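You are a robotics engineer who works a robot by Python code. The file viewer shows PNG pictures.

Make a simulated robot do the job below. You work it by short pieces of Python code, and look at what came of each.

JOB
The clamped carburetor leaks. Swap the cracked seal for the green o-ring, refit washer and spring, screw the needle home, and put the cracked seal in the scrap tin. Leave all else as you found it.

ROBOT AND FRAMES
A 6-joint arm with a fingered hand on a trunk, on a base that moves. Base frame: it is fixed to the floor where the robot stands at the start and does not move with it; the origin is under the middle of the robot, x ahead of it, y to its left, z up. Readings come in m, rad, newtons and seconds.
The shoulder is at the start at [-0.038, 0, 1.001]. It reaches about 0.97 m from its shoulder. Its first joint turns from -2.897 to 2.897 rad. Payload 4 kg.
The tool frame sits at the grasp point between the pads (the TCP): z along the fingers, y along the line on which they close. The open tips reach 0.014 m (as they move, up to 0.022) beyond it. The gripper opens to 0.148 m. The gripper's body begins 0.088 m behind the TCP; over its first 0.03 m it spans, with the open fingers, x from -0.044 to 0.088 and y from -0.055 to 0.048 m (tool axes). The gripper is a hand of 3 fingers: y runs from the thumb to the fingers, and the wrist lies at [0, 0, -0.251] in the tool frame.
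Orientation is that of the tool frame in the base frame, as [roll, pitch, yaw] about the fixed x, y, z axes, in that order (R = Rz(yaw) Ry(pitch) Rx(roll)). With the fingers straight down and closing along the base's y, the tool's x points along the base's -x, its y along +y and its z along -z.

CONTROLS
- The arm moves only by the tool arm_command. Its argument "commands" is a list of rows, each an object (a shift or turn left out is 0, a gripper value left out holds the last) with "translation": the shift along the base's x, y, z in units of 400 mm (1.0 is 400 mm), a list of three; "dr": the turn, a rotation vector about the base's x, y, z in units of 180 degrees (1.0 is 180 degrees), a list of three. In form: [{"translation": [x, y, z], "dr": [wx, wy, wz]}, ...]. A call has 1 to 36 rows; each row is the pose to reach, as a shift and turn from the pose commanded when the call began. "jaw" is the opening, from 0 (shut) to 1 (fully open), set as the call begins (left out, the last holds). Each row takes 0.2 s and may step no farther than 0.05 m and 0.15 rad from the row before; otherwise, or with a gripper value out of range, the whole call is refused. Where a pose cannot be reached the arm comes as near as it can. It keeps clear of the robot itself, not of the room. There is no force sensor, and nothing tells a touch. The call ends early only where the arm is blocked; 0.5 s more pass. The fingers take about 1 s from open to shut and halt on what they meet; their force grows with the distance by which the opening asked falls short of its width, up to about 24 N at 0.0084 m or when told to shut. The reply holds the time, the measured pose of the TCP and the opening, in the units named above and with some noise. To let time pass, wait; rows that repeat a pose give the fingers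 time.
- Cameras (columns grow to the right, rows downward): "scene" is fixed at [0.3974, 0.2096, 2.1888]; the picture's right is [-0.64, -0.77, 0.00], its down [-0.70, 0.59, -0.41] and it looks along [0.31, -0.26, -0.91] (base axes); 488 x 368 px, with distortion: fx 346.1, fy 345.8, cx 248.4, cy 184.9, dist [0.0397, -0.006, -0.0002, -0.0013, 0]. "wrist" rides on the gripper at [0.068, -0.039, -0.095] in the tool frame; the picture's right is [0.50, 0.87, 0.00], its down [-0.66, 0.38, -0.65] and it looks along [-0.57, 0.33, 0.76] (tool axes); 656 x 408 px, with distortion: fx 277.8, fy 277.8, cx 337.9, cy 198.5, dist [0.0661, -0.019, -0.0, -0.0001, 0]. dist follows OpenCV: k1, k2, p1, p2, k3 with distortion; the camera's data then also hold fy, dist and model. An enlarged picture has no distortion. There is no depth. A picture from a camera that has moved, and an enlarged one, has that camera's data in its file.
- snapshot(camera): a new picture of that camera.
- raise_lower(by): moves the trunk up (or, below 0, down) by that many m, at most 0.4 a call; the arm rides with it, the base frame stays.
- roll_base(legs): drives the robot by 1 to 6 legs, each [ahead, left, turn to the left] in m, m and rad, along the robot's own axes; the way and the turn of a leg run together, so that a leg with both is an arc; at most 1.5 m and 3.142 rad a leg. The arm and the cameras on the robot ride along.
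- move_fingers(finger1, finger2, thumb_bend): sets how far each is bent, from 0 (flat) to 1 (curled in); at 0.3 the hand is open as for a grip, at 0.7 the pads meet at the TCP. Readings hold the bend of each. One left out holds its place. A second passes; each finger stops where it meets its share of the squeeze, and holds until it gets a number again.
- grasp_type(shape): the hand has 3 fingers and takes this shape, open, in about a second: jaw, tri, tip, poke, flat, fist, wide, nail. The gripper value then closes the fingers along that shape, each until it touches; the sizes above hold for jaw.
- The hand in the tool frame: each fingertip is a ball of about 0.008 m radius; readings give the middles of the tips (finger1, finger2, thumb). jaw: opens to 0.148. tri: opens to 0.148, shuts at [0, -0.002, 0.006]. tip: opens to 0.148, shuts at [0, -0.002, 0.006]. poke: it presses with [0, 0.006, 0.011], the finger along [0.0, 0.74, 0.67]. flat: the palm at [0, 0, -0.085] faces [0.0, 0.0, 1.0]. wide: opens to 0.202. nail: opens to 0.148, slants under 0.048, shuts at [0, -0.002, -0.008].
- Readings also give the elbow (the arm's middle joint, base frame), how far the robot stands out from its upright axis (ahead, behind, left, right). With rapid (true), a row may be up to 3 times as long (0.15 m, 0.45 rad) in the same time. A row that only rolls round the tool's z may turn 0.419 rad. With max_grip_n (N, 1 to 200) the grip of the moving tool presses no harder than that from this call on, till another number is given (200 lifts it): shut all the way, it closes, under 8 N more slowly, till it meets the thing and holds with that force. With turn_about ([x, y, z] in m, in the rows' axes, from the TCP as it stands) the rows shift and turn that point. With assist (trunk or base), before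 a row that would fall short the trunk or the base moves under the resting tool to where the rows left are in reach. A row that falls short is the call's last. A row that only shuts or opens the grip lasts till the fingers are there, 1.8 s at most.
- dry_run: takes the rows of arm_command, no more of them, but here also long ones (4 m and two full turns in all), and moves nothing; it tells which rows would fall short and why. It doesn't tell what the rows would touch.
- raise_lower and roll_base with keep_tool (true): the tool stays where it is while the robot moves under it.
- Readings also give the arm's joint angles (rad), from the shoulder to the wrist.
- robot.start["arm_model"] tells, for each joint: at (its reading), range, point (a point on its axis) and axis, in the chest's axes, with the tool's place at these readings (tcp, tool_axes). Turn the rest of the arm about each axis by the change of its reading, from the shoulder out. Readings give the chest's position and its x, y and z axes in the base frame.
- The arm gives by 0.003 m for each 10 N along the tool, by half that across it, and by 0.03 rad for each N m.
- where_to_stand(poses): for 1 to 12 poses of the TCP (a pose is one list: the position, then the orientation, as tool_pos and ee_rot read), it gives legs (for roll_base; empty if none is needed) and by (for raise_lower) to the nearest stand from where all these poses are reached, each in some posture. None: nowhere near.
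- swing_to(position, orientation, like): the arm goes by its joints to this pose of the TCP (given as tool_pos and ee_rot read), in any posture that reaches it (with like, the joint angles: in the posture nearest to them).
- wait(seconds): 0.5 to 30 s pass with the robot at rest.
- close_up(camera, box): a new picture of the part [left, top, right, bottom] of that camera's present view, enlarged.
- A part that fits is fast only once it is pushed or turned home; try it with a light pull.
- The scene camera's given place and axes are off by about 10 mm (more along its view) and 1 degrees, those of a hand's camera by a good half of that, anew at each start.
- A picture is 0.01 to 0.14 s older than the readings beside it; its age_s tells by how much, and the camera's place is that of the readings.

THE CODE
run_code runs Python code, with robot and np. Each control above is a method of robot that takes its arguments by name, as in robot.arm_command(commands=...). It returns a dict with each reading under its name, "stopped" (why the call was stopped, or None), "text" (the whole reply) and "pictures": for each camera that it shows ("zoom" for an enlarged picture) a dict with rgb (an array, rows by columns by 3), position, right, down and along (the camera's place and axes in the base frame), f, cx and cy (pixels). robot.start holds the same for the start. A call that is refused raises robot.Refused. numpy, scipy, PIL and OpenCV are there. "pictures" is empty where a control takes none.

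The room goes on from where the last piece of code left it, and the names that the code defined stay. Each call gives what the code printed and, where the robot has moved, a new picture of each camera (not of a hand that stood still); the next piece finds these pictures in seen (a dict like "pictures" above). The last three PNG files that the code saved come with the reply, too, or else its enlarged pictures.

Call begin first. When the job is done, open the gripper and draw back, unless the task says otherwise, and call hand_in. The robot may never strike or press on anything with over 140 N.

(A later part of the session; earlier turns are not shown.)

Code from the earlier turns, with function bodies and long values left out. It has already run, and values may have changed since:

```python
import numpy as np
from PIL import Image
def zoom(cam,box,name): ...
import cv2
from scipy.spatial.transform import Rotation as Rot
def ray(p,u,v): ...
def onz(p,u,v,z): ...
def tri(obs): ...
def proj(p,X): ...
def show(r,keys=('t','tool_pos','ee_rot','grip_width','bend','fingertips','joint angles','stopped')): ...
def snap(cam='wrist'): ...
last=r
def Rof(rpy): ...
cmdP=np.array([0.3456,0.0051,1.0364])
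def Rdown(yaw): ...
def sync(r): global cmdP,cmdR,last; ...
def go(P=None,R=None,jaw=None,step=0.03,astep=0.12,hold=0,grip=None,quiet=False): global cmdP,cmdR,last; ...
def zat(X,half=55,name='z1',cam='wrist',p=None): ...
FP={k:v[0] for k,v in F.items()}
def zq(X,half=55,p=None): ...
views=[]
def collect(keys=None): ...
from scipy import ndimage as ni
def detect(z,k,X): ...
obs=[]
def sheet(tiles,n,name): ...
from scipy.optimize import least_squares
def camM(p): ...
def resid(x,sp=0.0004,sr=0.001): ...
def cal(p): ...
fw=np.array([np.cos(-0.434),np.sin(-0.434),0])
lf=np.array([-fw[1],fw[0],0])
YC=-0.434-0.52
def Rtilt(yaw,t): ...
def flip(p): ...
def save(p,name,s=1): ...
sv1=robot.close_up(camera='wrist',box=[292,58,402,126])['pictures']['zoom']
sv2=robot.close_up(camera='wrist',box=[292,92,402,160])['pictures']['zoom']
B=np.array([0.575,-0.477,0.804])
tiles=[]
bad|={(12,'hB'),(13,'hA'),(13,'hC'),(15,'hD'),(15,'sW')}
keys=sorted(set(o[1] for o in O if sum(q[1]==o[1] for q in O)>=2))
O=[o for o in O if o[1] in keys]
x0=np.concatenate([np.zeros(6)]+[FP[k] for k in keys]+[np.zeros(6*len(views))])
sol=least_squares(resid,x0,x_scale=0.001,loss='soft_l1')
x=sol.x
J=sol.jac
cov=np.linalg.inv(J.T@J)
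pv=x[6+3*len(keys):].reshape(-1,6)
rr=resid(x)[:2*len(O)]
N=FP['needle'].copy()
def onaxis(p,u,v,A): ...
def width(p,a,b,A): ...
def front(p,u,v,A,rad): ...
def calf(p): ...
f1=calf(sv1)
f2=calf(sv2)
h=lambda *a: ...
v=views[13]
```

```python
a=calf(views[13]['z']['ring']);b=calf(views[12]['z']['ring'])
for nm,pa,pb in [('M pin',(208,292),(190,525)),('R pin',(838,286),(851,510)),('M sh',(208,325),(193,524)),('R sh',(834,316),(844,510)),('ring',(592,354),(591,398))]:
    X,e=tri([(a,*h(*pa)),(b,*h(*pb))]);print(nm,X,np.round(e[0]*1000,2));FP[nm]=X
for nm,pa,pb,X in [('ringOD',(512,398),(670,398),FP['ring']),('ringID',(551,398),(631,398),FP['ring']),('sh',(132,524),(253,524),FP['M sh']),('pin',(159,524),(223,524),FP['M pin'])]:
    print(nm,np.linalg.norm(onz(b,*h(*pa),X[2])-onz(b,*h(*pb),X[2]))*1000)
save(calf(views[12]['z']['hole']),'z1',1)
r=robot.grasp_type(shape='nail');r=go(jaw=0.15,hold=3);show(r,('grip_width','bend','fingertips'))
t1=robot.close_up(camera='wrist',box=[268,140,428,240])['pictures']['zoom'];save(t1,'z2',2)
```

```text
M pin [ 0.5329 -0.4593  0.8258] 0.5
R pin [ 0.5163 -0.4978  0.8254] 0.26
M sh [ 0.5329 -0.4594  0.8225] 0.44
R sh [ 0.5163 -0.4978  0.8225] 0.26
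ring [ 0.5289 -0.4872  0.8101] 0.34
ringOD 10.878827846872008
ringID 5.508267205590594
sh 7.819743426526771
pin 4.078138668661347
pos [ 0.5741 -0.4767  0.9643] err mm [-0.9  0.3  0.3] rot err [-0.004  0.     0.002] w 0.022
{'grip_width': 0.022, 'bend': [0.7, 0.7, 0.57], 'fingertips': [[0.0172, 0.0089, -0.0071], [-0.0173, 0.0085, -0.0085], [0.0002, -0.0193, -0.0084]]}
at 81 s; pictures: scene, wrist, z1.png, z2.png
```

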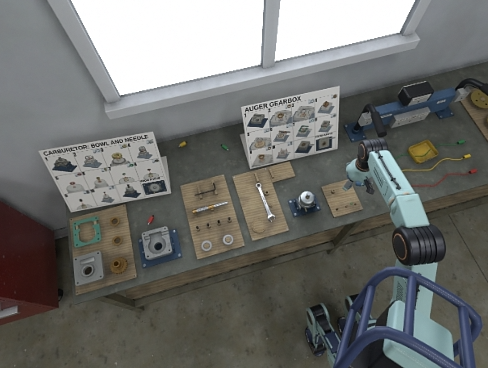

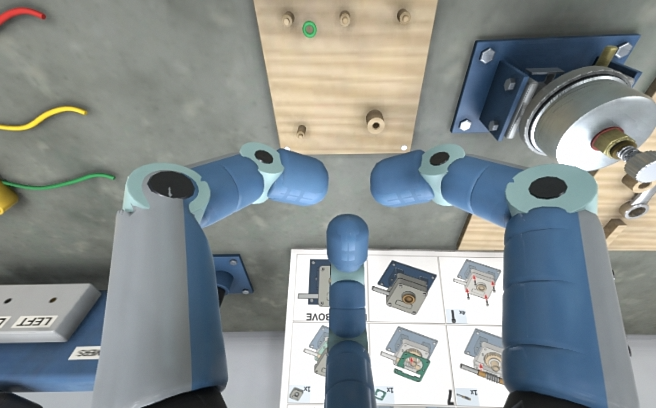

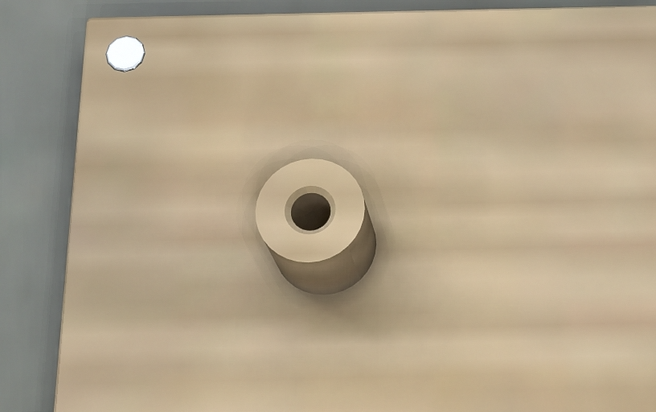

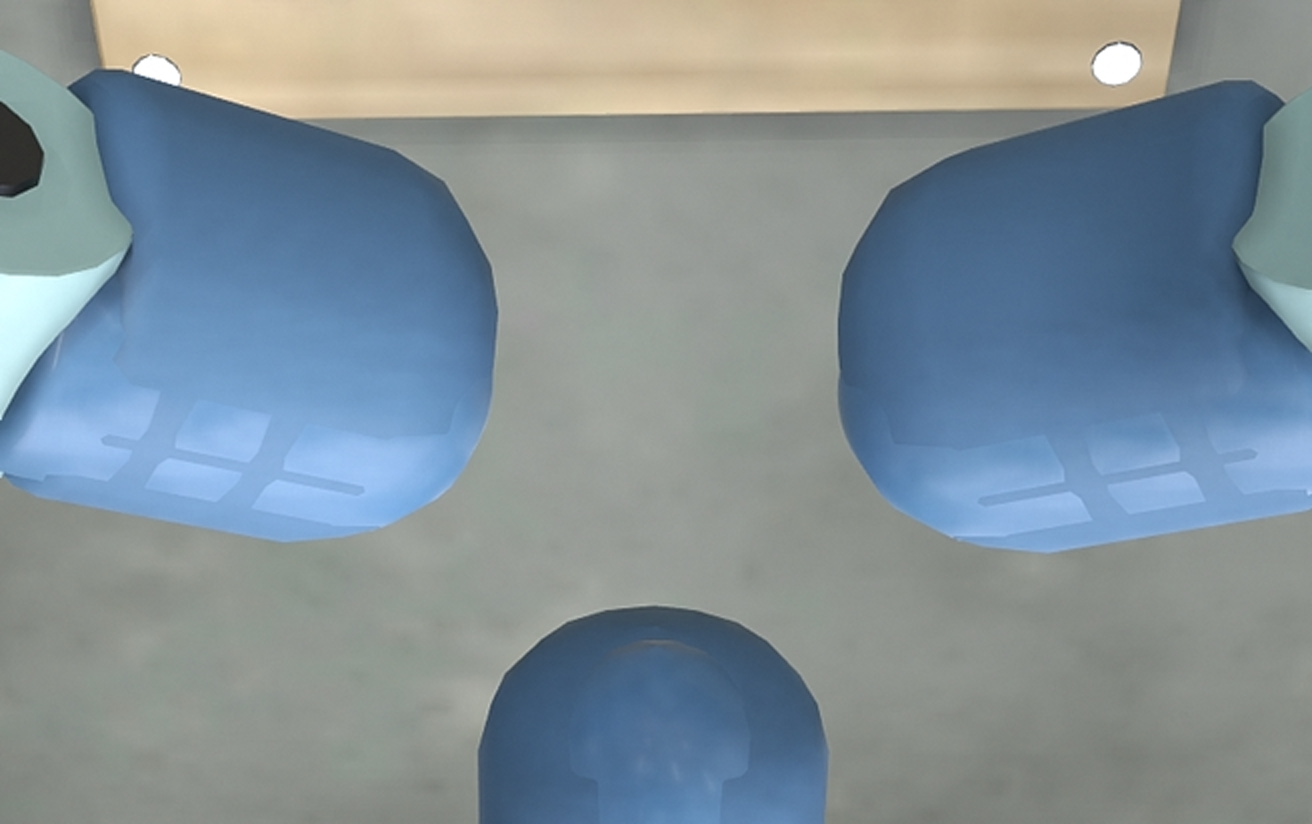

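```python
X,e=tri([(calf(views[13]['z']['hole']),*h(648,357)),(calf(views[12]['z']['hole']),310,210)]);FP['hole']=X;print('hole',X,e)
b=calf(views[12]['z']['hole']);print('hole dia',[np.linalg.norm(onz(b,u1,211,X[2])-onz(b,u2,211,X[2]))*1000 for u1,u2 in((291,331),(285,336),(256,364))])
RING=np.array([0.5291,-0.4872,0.8098]);ZB=0.8083
def look(box=(293,150,403,218),name='z1',s=2,marks=(),circ=(),axis=True):
    global last,L
    r=robot.close_up(camera='wrist',box=[int(b) for b in box]);z=calf(r['pictures']['zoom'])
    if 'tool_pos' in r: z['tcp']=np.array(r['tool_pos']);z['R']=Rof(r['ee_rot'])
    else: z['tcp']=np.array(last['tool_pos']);z['R']=Rof(last['ee_rot'])
    L=z
    if name: draw(z,name,s,marks,circ,axis)
    return z
def draw(z,name='z1',s=2,marks=(),circ=(),axis=True):
    im=cv2.resize(z['rgb'],None,fx=s,fy=s,interpolation=cv2.INTER_CUBIC)
    f=lambda X:tuple(int(round(c)) for c in (proj(z,X)+0.5)*s-0.5)
    if axis:
        for t in range(-20,41,5):
            q=f(z['tcp']+z['R'].apply([0,0,t/1000]));cv2.circle(im,q,3 if t==0 else 1,(255,255,0),-1)
    for X in marks: cv2.drawMarker(im,f(X),(255,0,0),cv2.MARKER_CROSS,12,1)
    for X,rad in circ:
        for a in np.linspace(0,2*np.pi,48,endpoint=False): cv2.circle(im,f(np.asarray(X)+rad*np.array([np.cos(a),np.sin(a),0])),1,(255,0,255),-1)
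    if name: Image.fromarray(im).save(name+'.png')
    return im
def boxat(X,half=55):
    p=cal(snap());u=proj(p,X);hh=half*408/656
    cx=min(max(u[0],half),656-half);cy=min(max(u[1],hh),408-hh)
    return (round(cx-half),round(cy-hh),round(cx+half),round(cy+hh))
YR=-1.97
go([RING[0],RING[1],0.90],Rdown(YR),jaw=0.15);YAW=YR
go([RING[0],RING[1],0.835],hold=2)
look(boxat(RING+[0,0,0.012],80),circ=[(RING,0.0055)],marks=[FP['R pin'],FP['M pin']]);
```

```text
hole [ 0.618  -0.4655  0.8248] [0.0005153920349247042, 0.0005153920349246894]
hole dia [np.float64(5.826270762964282), np.float64(7.428520535022754), np.float64(15.731038632575585)]
pos [ 0.5273 -0.4857  0.8999] err mm [-1.8  1.5 -0.1] rot err [ 0.002  0.003 -0.002] w 0.022
pos [ 0.5278 -0.4849  0.8344] err mm [-1.3  2.3 -0.6] rot err [0.001 0.002 0.002] w 0.022
at 84 s; pictures: scene, wrist, z1.png
```

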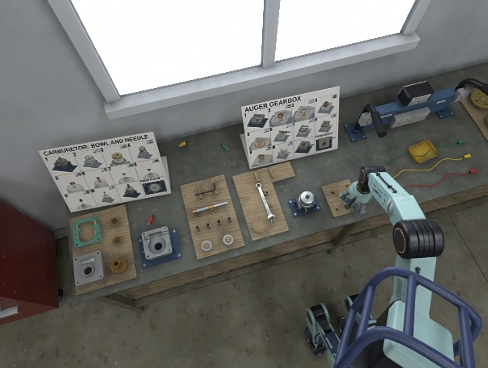

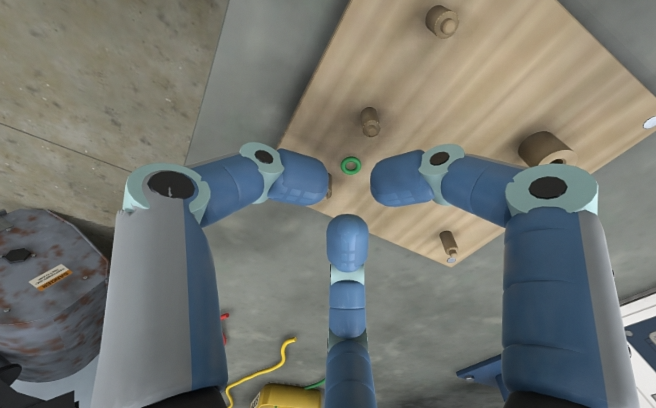

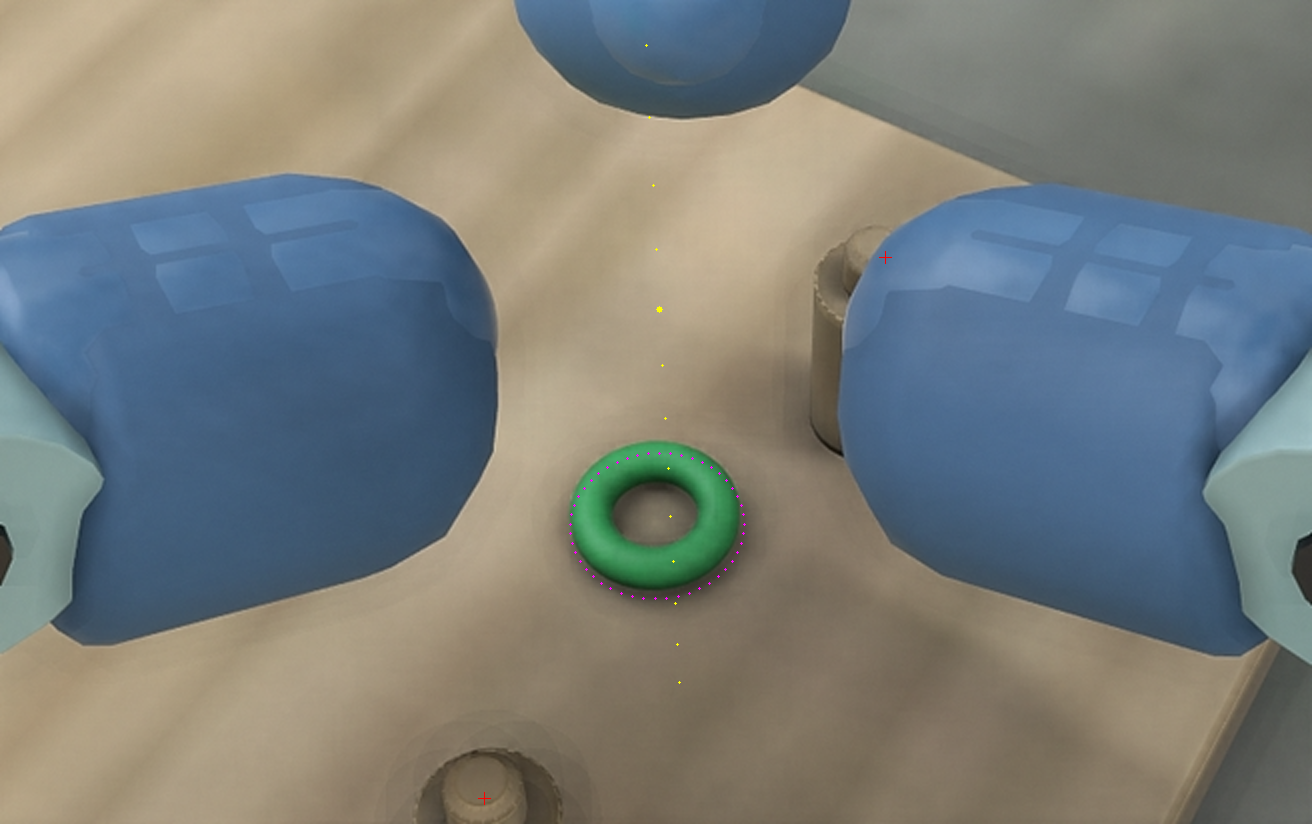

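```python
def green(z):
    im=z['rgb'].astype(float);m=(im[...,1]>im[...,0]*1.25)&(im[...,1]>im[...,2]*1.1)
    m=ni.binary_opening(m,iterations=1);lab,n=ni.label(m)
    if n==0: return None
    i=1+np.argmax(ni.sum(m,lab,range(1,n+1)));m=ni.binary_fill_holes(lab==i);yy,xx=np.nonzero(m)
    return xx.mean(),yy.mean(),xx.max()-xx.min()+1,yy.max()-yy.min()+1
def ringrel(bx):
    z=look(bx,name=None);g=green(z);X=onz(z,g[0],g[1],RING[2]);return (X-z['tcp'])*1000,np.round(g,1),X
bx=boxat(RING,55)
print(ringrel(bx))
for d in ([1.0,0,0],[1.0,0,0],[0,-1,0],[0,-1,0],[-0.5,0,0],[0,0.5,0],[0,0,-1],[0,0,-1]):
    go(cmdP+np.array(d)/1000,hold=2);print('   ',d,*ringrel(bx))
```

```text
(array([  1.5888,  -2.9482, -24.6   ]), array([327.4, 199.7, 123. , 109. ]), array([ 0.5294, -0.4878,  0.8098]))
pos [ 0.5292 -0.4857  0.8342] err mm [-0.9  1.5 -0.8] rot err [0.001 0.001 0.002] w 0.022
    [1.0, 0, 0] [  0.8079  -1.132  -24.4   ] [337.1 209.  124.  109. ] [ 0.53   -0.4868  0.8098]
pos [ 0.5296 -0.4855  0.8351] err mm [-1.5  1.7  0.1] rot err [0.001 0.001 0.002] w 0.022
    [1.0, 0, 0] [ -0.2741  -1.52   -25.3   ] [353.6 209.8 124.  109. ] [ 0.5293 -0.487   0.8098]
pos [ 0.5305 -0.487   0.834 ] err mm [-0.6  1.2 -1. ] rot err [0.001 0.001 0.002] w 0.022
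    [0, -1, 0] [ -0.8826   1.1931 -24.2   ] [352.6 220.3 124.  110. ] [ 0.5296 -0.4858  0.8098]
pos [ 0.5294 -0.4879  0.8347] err mm [-1.7  1.3 -0.3] rot err [0.001 0.002 0.002] w 0.022
    [0, -1, 0] [ -0.9738   0.8894 -24.9   ] [351.8 233.3 126.  112. ] [ 0.5284 -0.487   0.8098]
pos [ 0.5294 -0.4879  0.8347] err mm [-1.2  1.3 -0.3] rot err [0.001 0.001 0.002] w 0.022
    [-0.5, 0, 0] [ -0.9908   0.8315 -24.9   ] [352.1 233.  125.  111. ] [ 0.5284 -0.4871  0.8098]
pos [ 0.5289 -0.4875  0.8347] err mm [-1.7  1.2 -0.3] rot err [0.001 0.001 0.002] w 0.022
    [0, 0.5, 0] [ -0.3636   0.3322 -24.9   ] [346.1 227.4 125.  110. ] [ 0.5285 -0.4872  0.8098]
pos [ 0.5293 -0.4882  0.8328] err mm [-1.3  0.5 -1.2] rot err [0.001 0.002 0.002] w 0.022
    [0, 0, -1] [  0.0799   0.5829 -23.    ] [347.2 221.9 127.  111. ] [ 0.5294 -0.4876  0.8098]
pos [ 0.5297 -0.4869  0.8318] err mm [-0.9  1.8 -1.2] rot err [0.001 0.001 0.002] w 0.022
    [0, 0, -1] [ -0.2923  -0.1753 -22.    ] [356.3 208.6 127.  111. ] [ 0.5294 -0.4871  0.8098]
at 90 s; pictures: scene, wrist, 249_zoom.png, 251_zoom.png, 253_zoom.png
```

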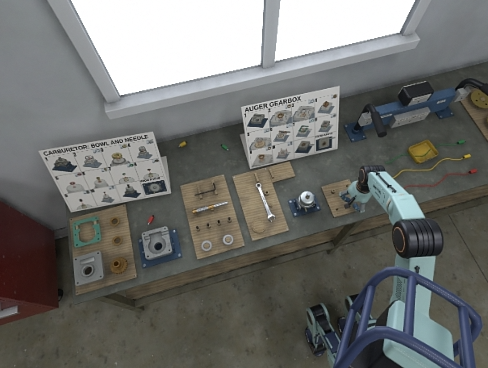

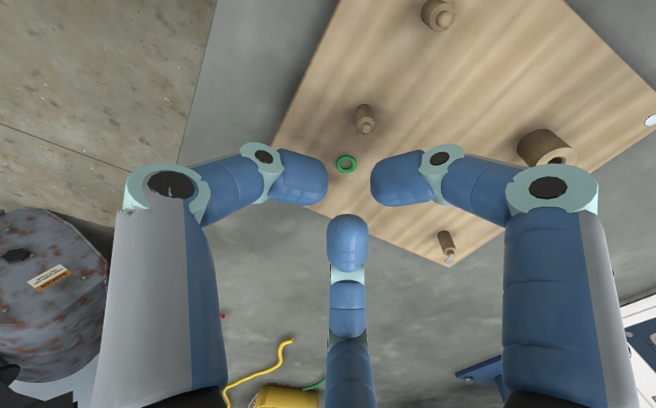

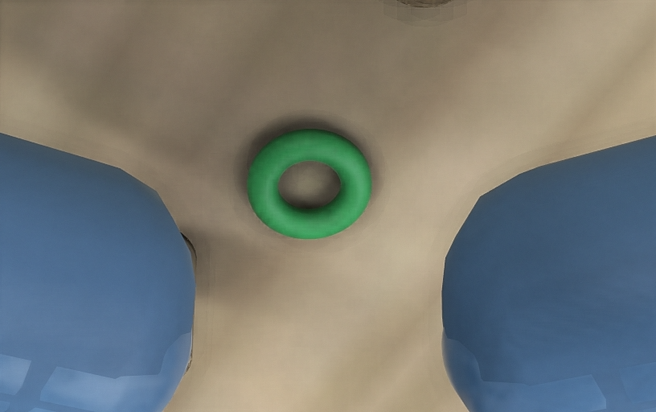

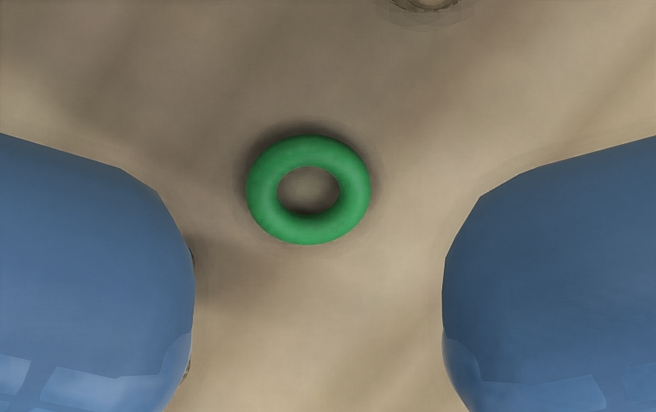

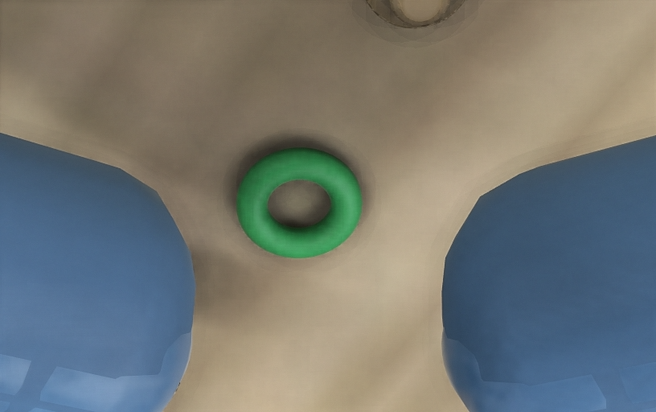

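```python
BX=(278,140,418,227)
def blue(z):
    im=z['rgb'].astype(float);m=(im[...,2]>im[...,0]*1.35)&(im[...,2]>im[...,1]*1.1)
    m=ni.binary_opening(m,iterations=2);return m
def tips(z):
    m=blue(z);lab,n=ni.label(m);out=[]
    for i in range(1,n+1):
        yy,xx=np.nonzero(lab==i)
        if len(xx)>1500: out.append((round(float(xx.mean()),1),round(float(yy.mean()),1),len(xx)))
    return sorted(out)
def st(name=None):
    z=look(BX,name=name);g=green(z)
    s=''
    if g is not None:
        X=onz(z,g[0],g[1],RING[2]);s=f'ring rel {np.round((X-z["tcp"])*1000,1)} px {np.round(g,1)}'
    print('  cmd',cmdP,'z',z['tcp'][2],s,tips(z));return z
st()
for zz in (0.826,0.820,0.816,0.814):
    go([cmdP[0],cmdP[1],zz],hold=2,quiet=True);st('z1')
```

```text
cmd [ 0.5306 -0.4887  0.833 ] z 0.8318 ring rel [ -0.3  -0.2 -22. ] px [336.  297.2  99.   87. ] [(100.8, 219.9, 48537), (331.5, 22.7, 7901), (544.7, 224.7, 49957)]
  cmd [ 0.5306 -0.4887  0.826 ] z 0.8254 ring rel [ -0.7  -0.1 -15.6] px [334.  259.2 103.   89. ] [(100.7, 219.9, 48466), (331.1, 22.5, 7817), (544.6, 224.9, 49945)]
  cmd [ 0.5306 -0.4887  0.82  ] z 0.8209 ring rel [ -2.1  -1.1 -11.1] px [333.  222.1 107.   91. ] [(100.6, 219.7, 48381), (330.7, 22.2, 7695), (544.7, 224.9, 49999)]
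  cmd [ 0.5306 -0.4887  0.816 ] z 0.8152 ring rel [-1.2 -1.6 -5.4] px [330.5 195.5 110.   92. ] [(100.4, 219.3, 48163), (330.1, 21.8, 7559), (544.6, 224.8, 49970)]
  cmd [ 0.5306 -0.4887  0.814 ] z 0.8135 ring rel [ 0.7  0.2 -3.7] px [329.9 183.2 111.   93. ] [(100.3, 219.1, 48041), (329.7, 21.6, 7500), (544.6, 224.8, 49986)]
at 93 s; pictures: scene, wrist, z1.png
```

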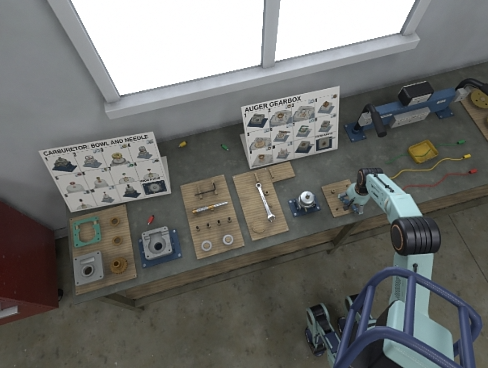

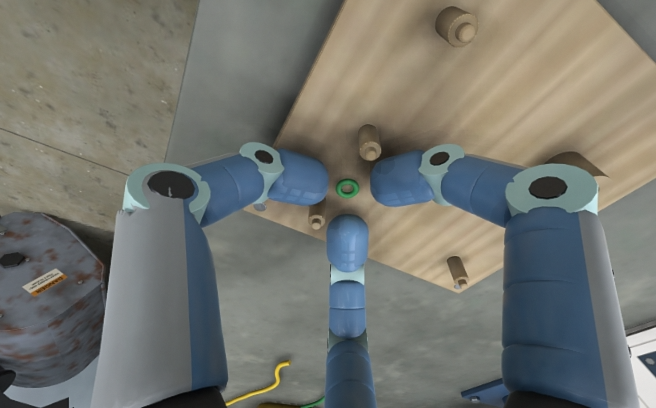

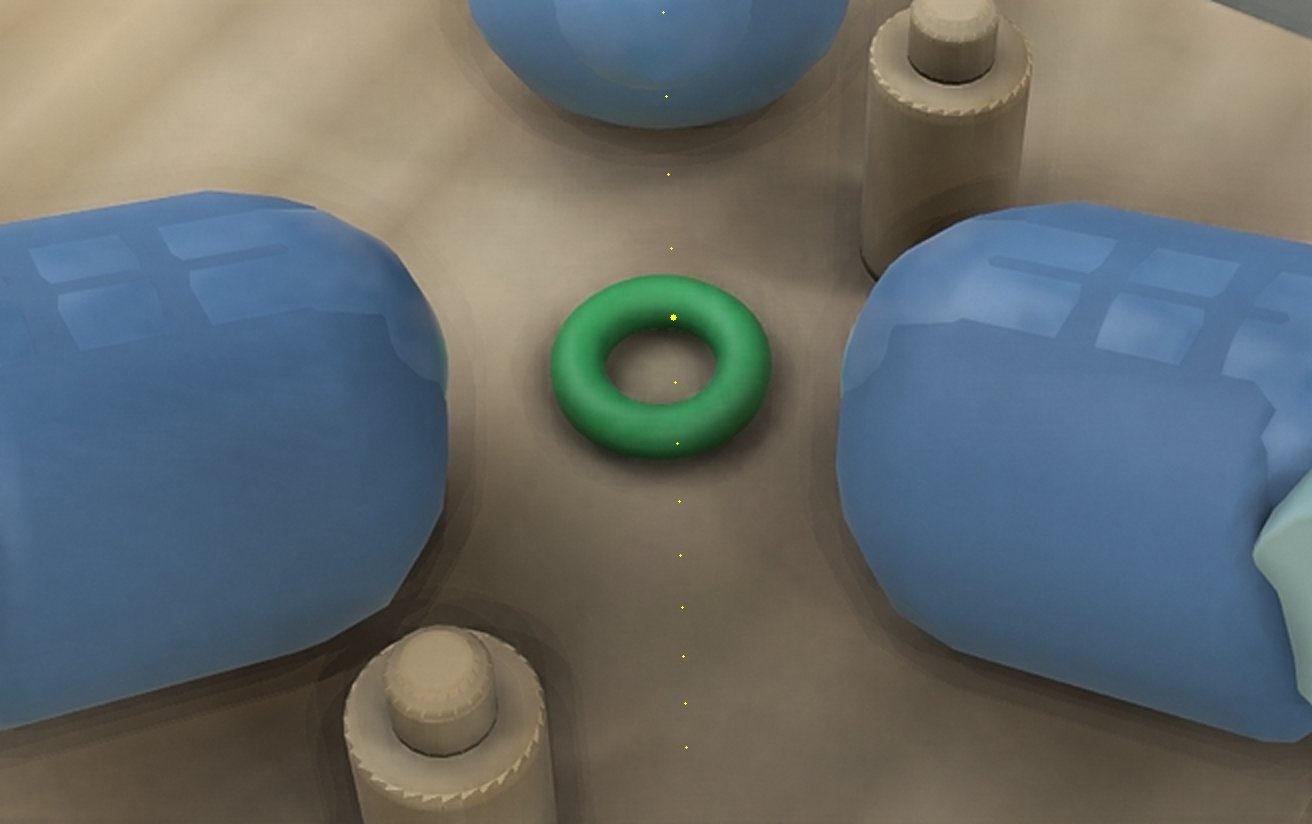

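```python
for zz in (0.813,0.812,0.811,0.810,0.809):
    go([cmdP[0],cmdP[1],zz],hold=2,quiet=True);st('z1');print(last['fingertips'],last['bend'])
```

```text
cmd [ 0.5306 -0.4887  0.813 ] z 0.811 ring rel [-2.6 -0.5 -1.2] px [330.  176.9 111.   93. ] [(100.3, 219.1, 48063), (329.4, 21.6, 7502), (544.6, 224.8, 50036)]
[[0.0172, 0.0089, -0.0071], [-0.0173, 0.0085, -0.0085], [0.0002, -0.0193, -0.0084]] [0.7, 0.7, 0.57]
  cmd [ 0.5306 -0.4887  0.812 ] z 0.8105 ring rel [-0.   0.8 -0.7] px [320.9 175.6 113.   94. ] [(100.3, 218.9, 47950), (329.9, 21.6, 7513), (544.5, 224.8, 50047)]
[[0.0172, 0.0089, -0.0071], [-0.0173, 0.0085, -0.0085], [0.0002, -0.0193, -0.0084]] [0.7, 0.7, 0.57]
  cmd [ 0.5306 -0.4887  0.811 ] z 0.8101 ring rel [-0.2  0.6 -0.3] px [321.2 169.4 113.   94. ] [(100.3, 219.1, 48031), (330.1, 22.0, 7639), (544.5, 224.9, 50080)]
[[0.0172, 0.0089, -0.0071], [-0.0173, 0.0085, -0.0085], [0.0002, -0.0193, -0.0084]] [0.7, 0.7, 0.57]
  cmd [ 0.5306 -0.4887  0.81  ] z 0.8101 ring rel [-0.2  0.5 -0.3] px [320.8 169.2 113.   95. ] [(100.3, 219.1, 48025), (329.8, 21.8, 7573), (544.5, 224.9, 50064)]
[[0.0172, 0.0089, -0.0071], [-0.0173, 0.0085, -0.0085], [0.0002, -0.0193, -0.0084]] [0.7, 0.7, 0.57]
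  cmd [ 0.5306 -0.4887  0.809 ] z 0.808 ring rel [0.6 0.3 1.8] px [320.4 164.5 114.   94. ] [(100.3, 219.0, 48015), (330.2, 22.0, 7640), (544.0, 223.9, 50255)]
[[0.0172, 0.0089, -0.0071], [-0.0173, 0.0085, -0.0085], [0.0002, -0.0193, -0.0084]] [0.7, 0.7, 0.57]
at 96 s; pictures: scene, wrist, z1.png
```

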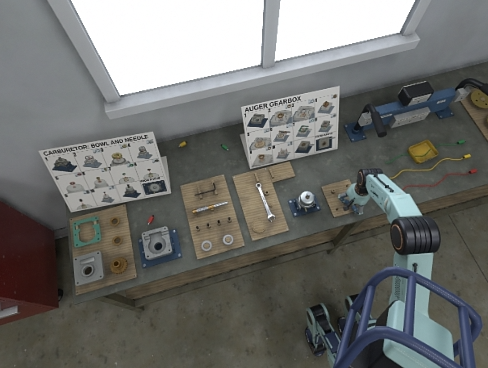

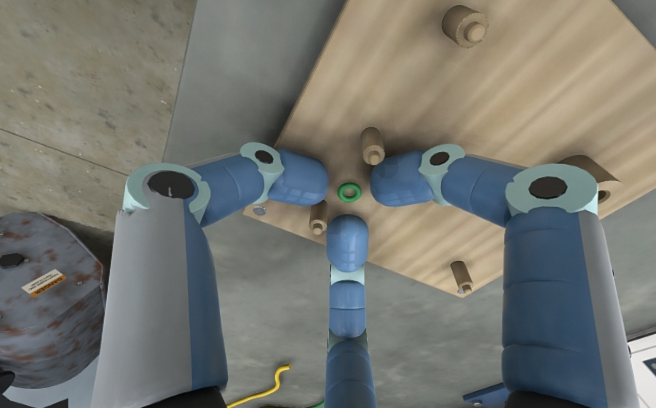

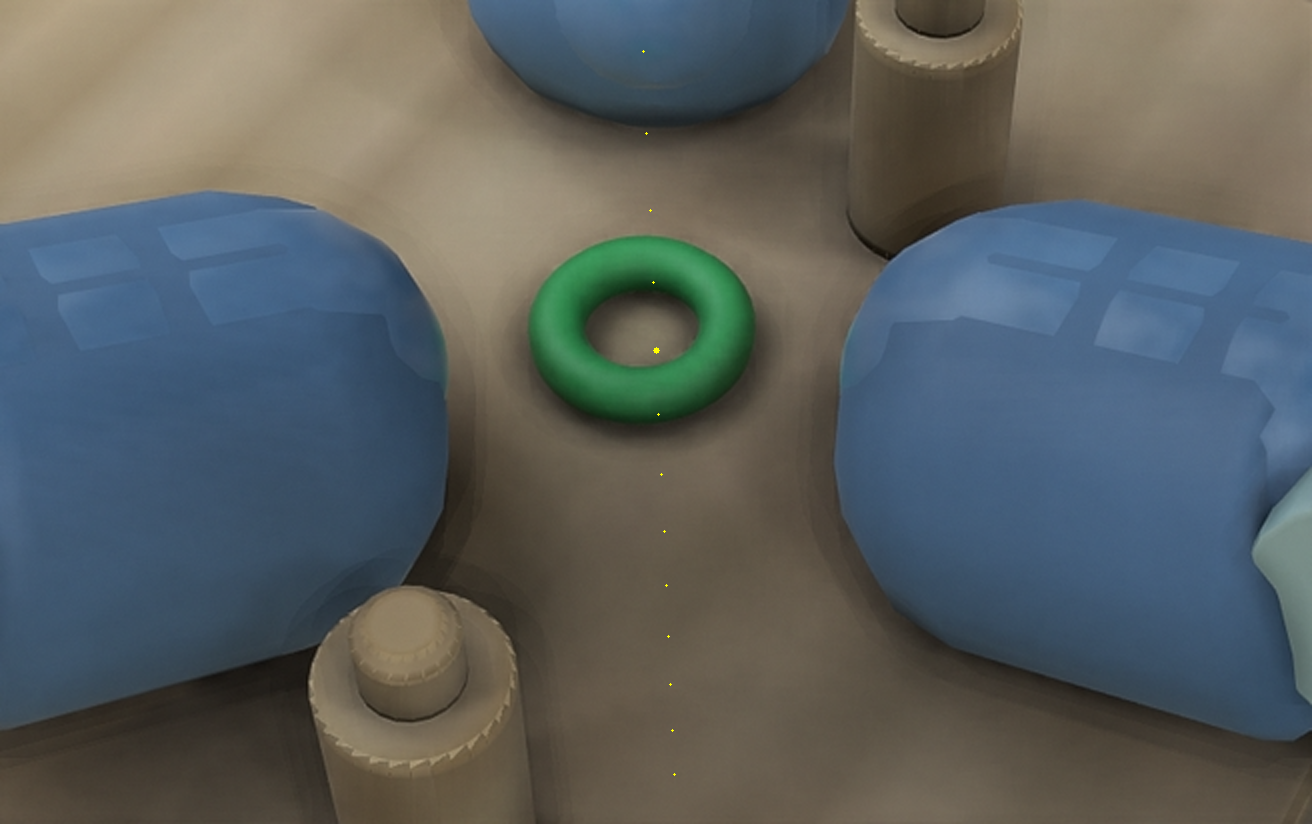

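```python
r=go(jaw=0.0,grip=5,hold=4);show(r,('t','grip_width','bend','fingertips'));st('z1')
```

```text
pos [ 0.5292 -0.4875  0.8083] err mm [-1.4  1.2 -0.7] rot err [0.001 0.001 0.002] w 0.0054
{'t': 97.4, 'grip_width': 0.0054, 'bend': [0.73, 0.74, 0.62], 'fingertips': [[0.0095, 0.0058, -0.008], [-0.0083, 0.0046, -0.0076], [-0.0002, -0.0113, -0.008]]}
  cmd [ 0.5306 -0.4887  0.809 ] z 0.8083 ring rel [ 2.1 -3.8  1.5] px [311.7 132.9  53.   48. ] [(309.8, 159.5, 117799), (642.4, 166.4, 3512)]
at 97 s; pictures: scene, wrist, z1.png
```

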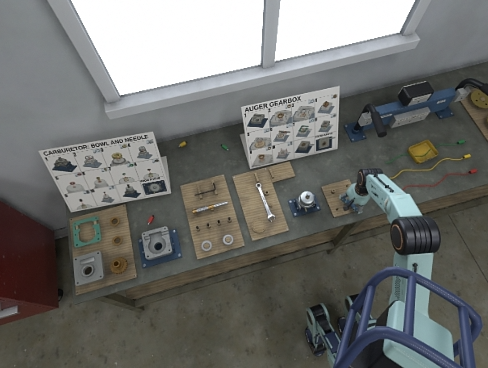

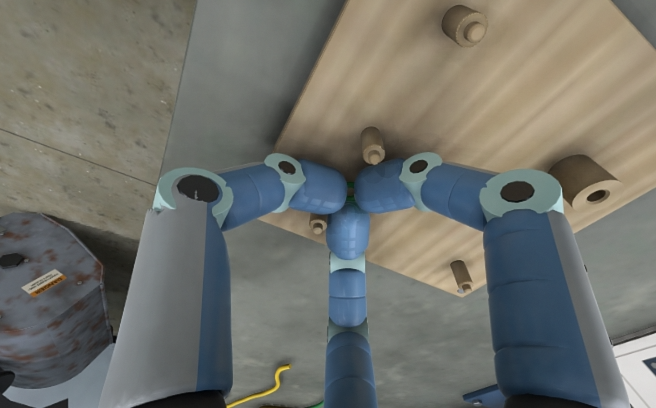

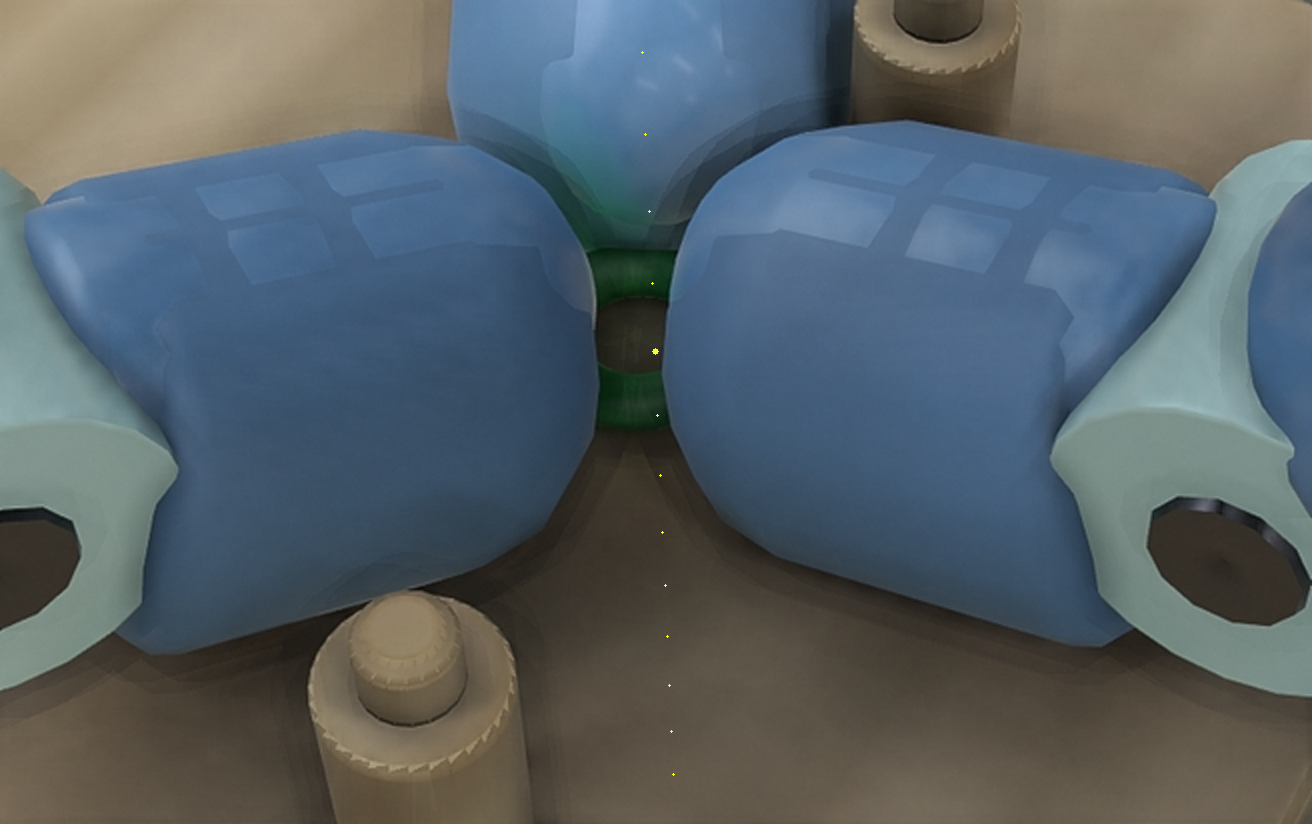

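```python
for zz in (0.813,0.817):
    r=go([cmdP[0],cmdP[1],zz],step=0.002,hold=1);show(r,('t','grip_width','bend','fingertips'));st('z1' if zz<0.815 else 'z2')
```

```text
pos [ 0.5304 -0.4864  0.8132] err mm [-0.2  2.3  0.2] rot err [0.001 0.002 0.002] w 0.0047
{'t': 98.2, 'grip_width': 0.0047, 'bend': [0.73, 0.74, 0.62], 'fingertips': [[0.0095, 0.0058, -0.008], [-0.0083, 0.0046, -0.0076], [0.0002, -0.0102, -0.0076]]}
  cmd [ 0.5306 -0.4887  0.813 ] z 0.8132 ring rel [ 2.  -8.6 -3.4] px [310.1 132.9  51.   46. ] [(307.1, 158.6, 117651), (640.6, 167.0, 4294)]
pos [ 0.53   -0.4874  0.8152] err mm [-0.6  1.3 -1.8] rot err [0.001 0.001 0.002] w 0.0047
{'t': 98.9, 'grip_width': 0.0047, 'bend': [0.73, 0.74, 0.62], 'fingertips': [[0.0095, 0.0058, -0.008], [-0.0083, 0.0046, -0.0076], [0.0002, -0.0102, -0.0076]]}
  cmd [ 0.5306 -0.4887  0.817 ] z 0.8152 ring rel [ 3.6 -8.9 -5.4] px [311.5 134.3  48.   40. ] [(307.1, 158.4, 118058), (640.6, 166.9, 4294)]
at 99 s; pictures: scene, wrist, z1.png, z2.png
```

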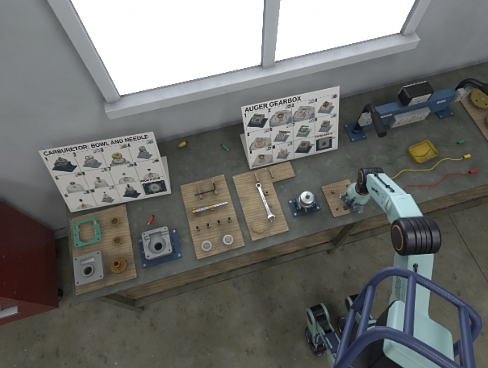

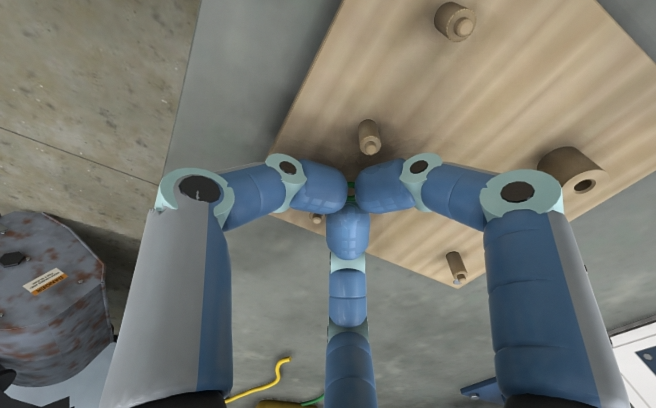

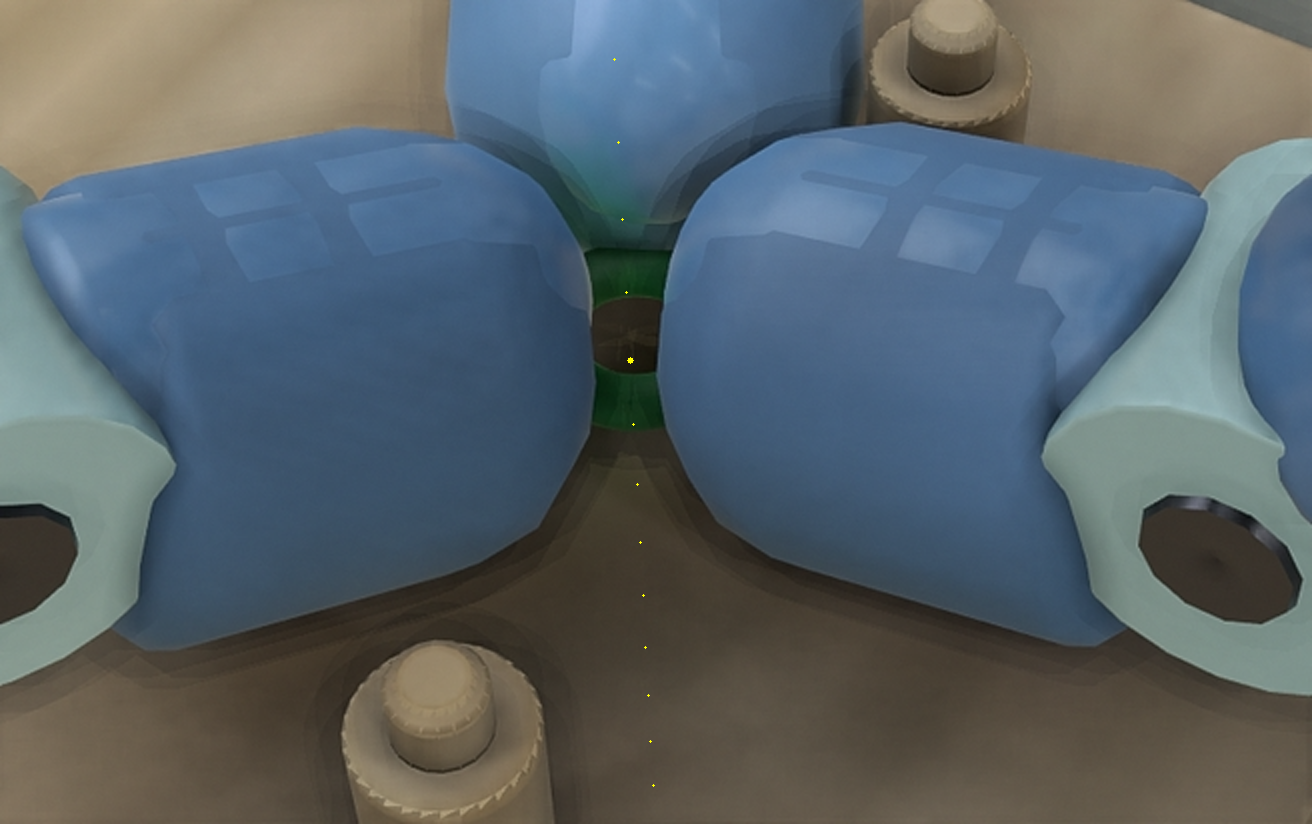

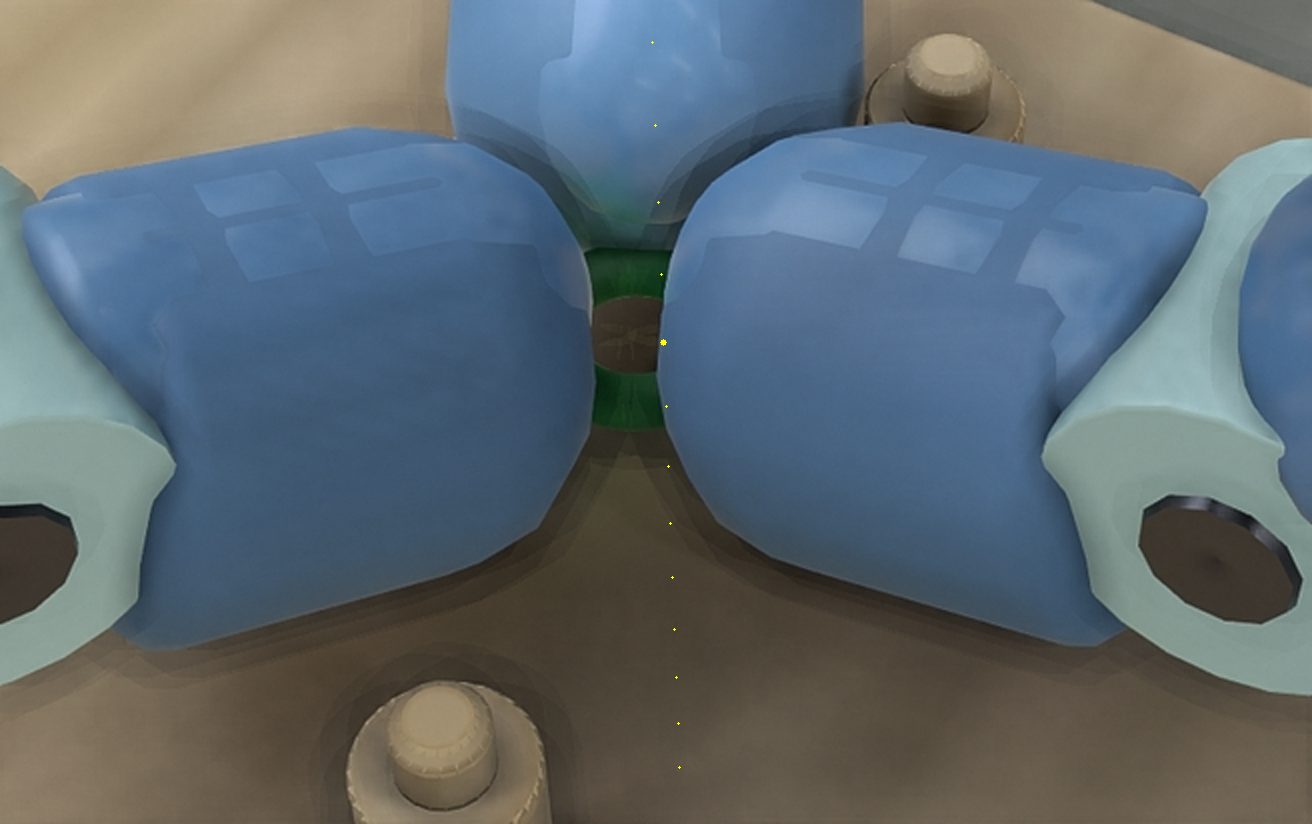

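```python
Ts=[];Rs=[]
for v in views:
    Rt=Rof(v['r']['ee_rot']);c=cal(v['p']);Ts.append(Rt.inv().apply(c['position']-np.array(v['r']['tool_pos'])));Rs.append(Rt.inv()*Rot.from_matrix(camM(c)))
Ts=np.array(Ts);print(Ts.mean(0)*1000,Ts.std(0)*1000);TC=Ts.mean(0);RC=Rot.concatenate(Rs).mean();print(np.std([(q*RC.inv()).as_rotvec() for q in Rs],axis=0))
print('nominal',np.mean([Rof(v['r']['ee_rot']).inv().apply(v['p']['position']-np.array(v['r']['tool_pos'])) for v in views],axis=0))
def look(box=(293,150,403,218),name='z1',s=2,marks=(),circ=(),axis=True):
    global L
    r=robot.close_up(camera='wrist',box=[int(b) for b in box]);c=cal(r['pictures']['zoom']);z=flip(c)
    z['R']=Rot.from_matrix(camM(c))*RC.inv();z['tcp']=c['position']-z['R'].apply(TC)
    z['read']=np.array(r.get('tool_pos',last['tool_pos']))
    L=z
    if name: draw(z,name,s,marks,circ,axis)
    return z
def bright(z,g=0.6):
    q=dict(z);q['rgb']=(255*(z['rgb']/255.)**g).astype(np.uint8);return q
go([cmdP[0],cmdP[1],0.840],step=0.008)
PR=np.array([0.5163,-0.4978,0.8255])
BIAS=np.array([0.0012,-0.0014,0.0007])
go(PR+BIAS+[0,0,0.012],hold=2)
BZ=(293,150,403,218)
z=look(BZ,name=None);draw(bright(z),'z1',circ=[(PR,0.002),(PR-[0,0,0.003],0.0039)]);print(z['tcp'],z['read'])
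```

```text
[ 66.9985 -44.9806 -97.2586] [0.75   1.0852 0.7754]
[0.0011 0.0014 0.0008]
nominal [ 0.0671 -0.0393 -0.0951]
pos [ 0.5298 -0.487   0.8383] err mm [-0.8  1.7 -1.7] rot err [0.001 0.001 0.002] w 0.0001
pos [ 0.5159 -0.4988  0.8358] err mm [-1.6  0.4 -2.4] rot err [0.001 0.002 0.002] w 0.0001
[ 0.517  -0.4987  0.8374] [ 0.5159 -0.4988  0.8358]
at 101 s; pictures: scene, wrist, z1.png
```

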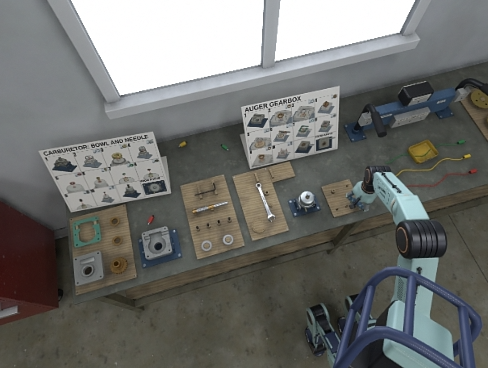

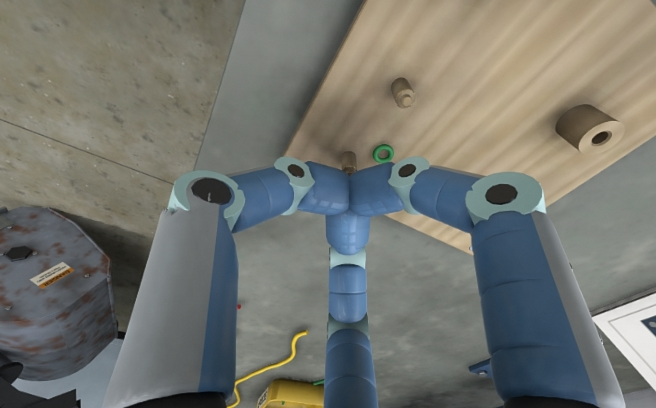

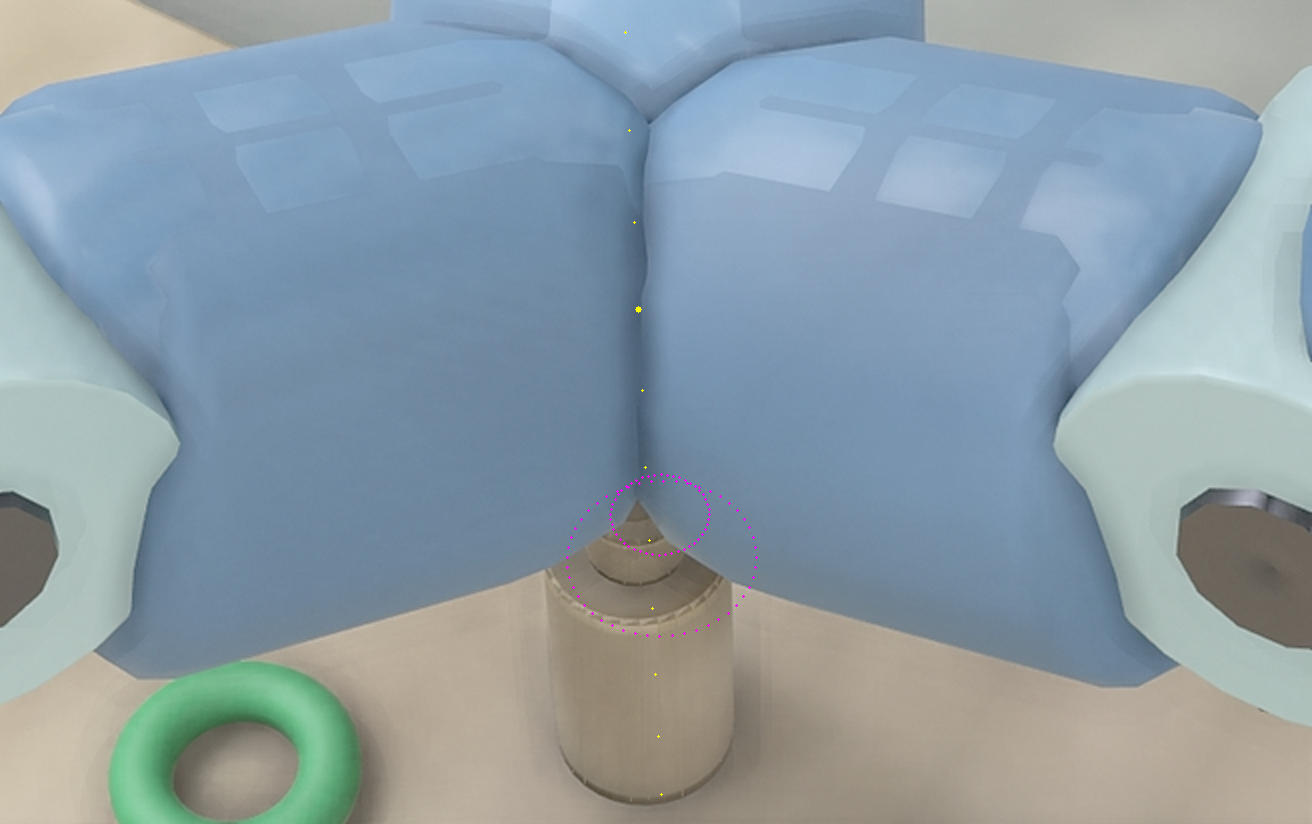

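```python
z=look(boxat(RING),name=None);g=green(z);X=onz(z,g[0],g[1],RING[2]);print(X,g);RING=X.copy()
go([RING[0]+0.0012,RING[1]-0.0014,0.86],jaw=0.15,hold=3)
z=look((228,110,468,260),name=None);draw(bright(z,0.8),'z1',axis=True)
print(last['fingertips'])
r=robot.grasp_type(shape='tip');go(jaw=0.15,hold=4)
z2=look((228,110,468,260),name=None);draw(bright(z2,0.8),'z2',axis=True)
print(last['fingertips'])
```

```text
[ 0.5347 -0.4929  0.8098] (np.float64(276.9677334038614), np.float64(142.58864497928238), np.int64(127), np.int64(115))
pos [ 0.5347 -0.4926  0.8578] err mm [-1.2  1.7 -2.2] rot err [0.001 0.001 0.002] w 0.0214
[[0.0162, 0.0093, -0.0082], [-0.0161, 0.0097, -0.0077], [-0.0003, -0.0193, -0.0081]]
pos [ 0.5346 -0.4927  0.8578] err mm [-1.3  1.6 -2.2] rot err [0.001 0.001 0.002] w 0.0207
[[0.0165, 0.0094, 0.0058], [-0.0167, 0.009, 0.0064], [0.0004, -0.0187, 0.0064]]
at 106 s; pictures: scene, wrist, z1.png, z2.png
```

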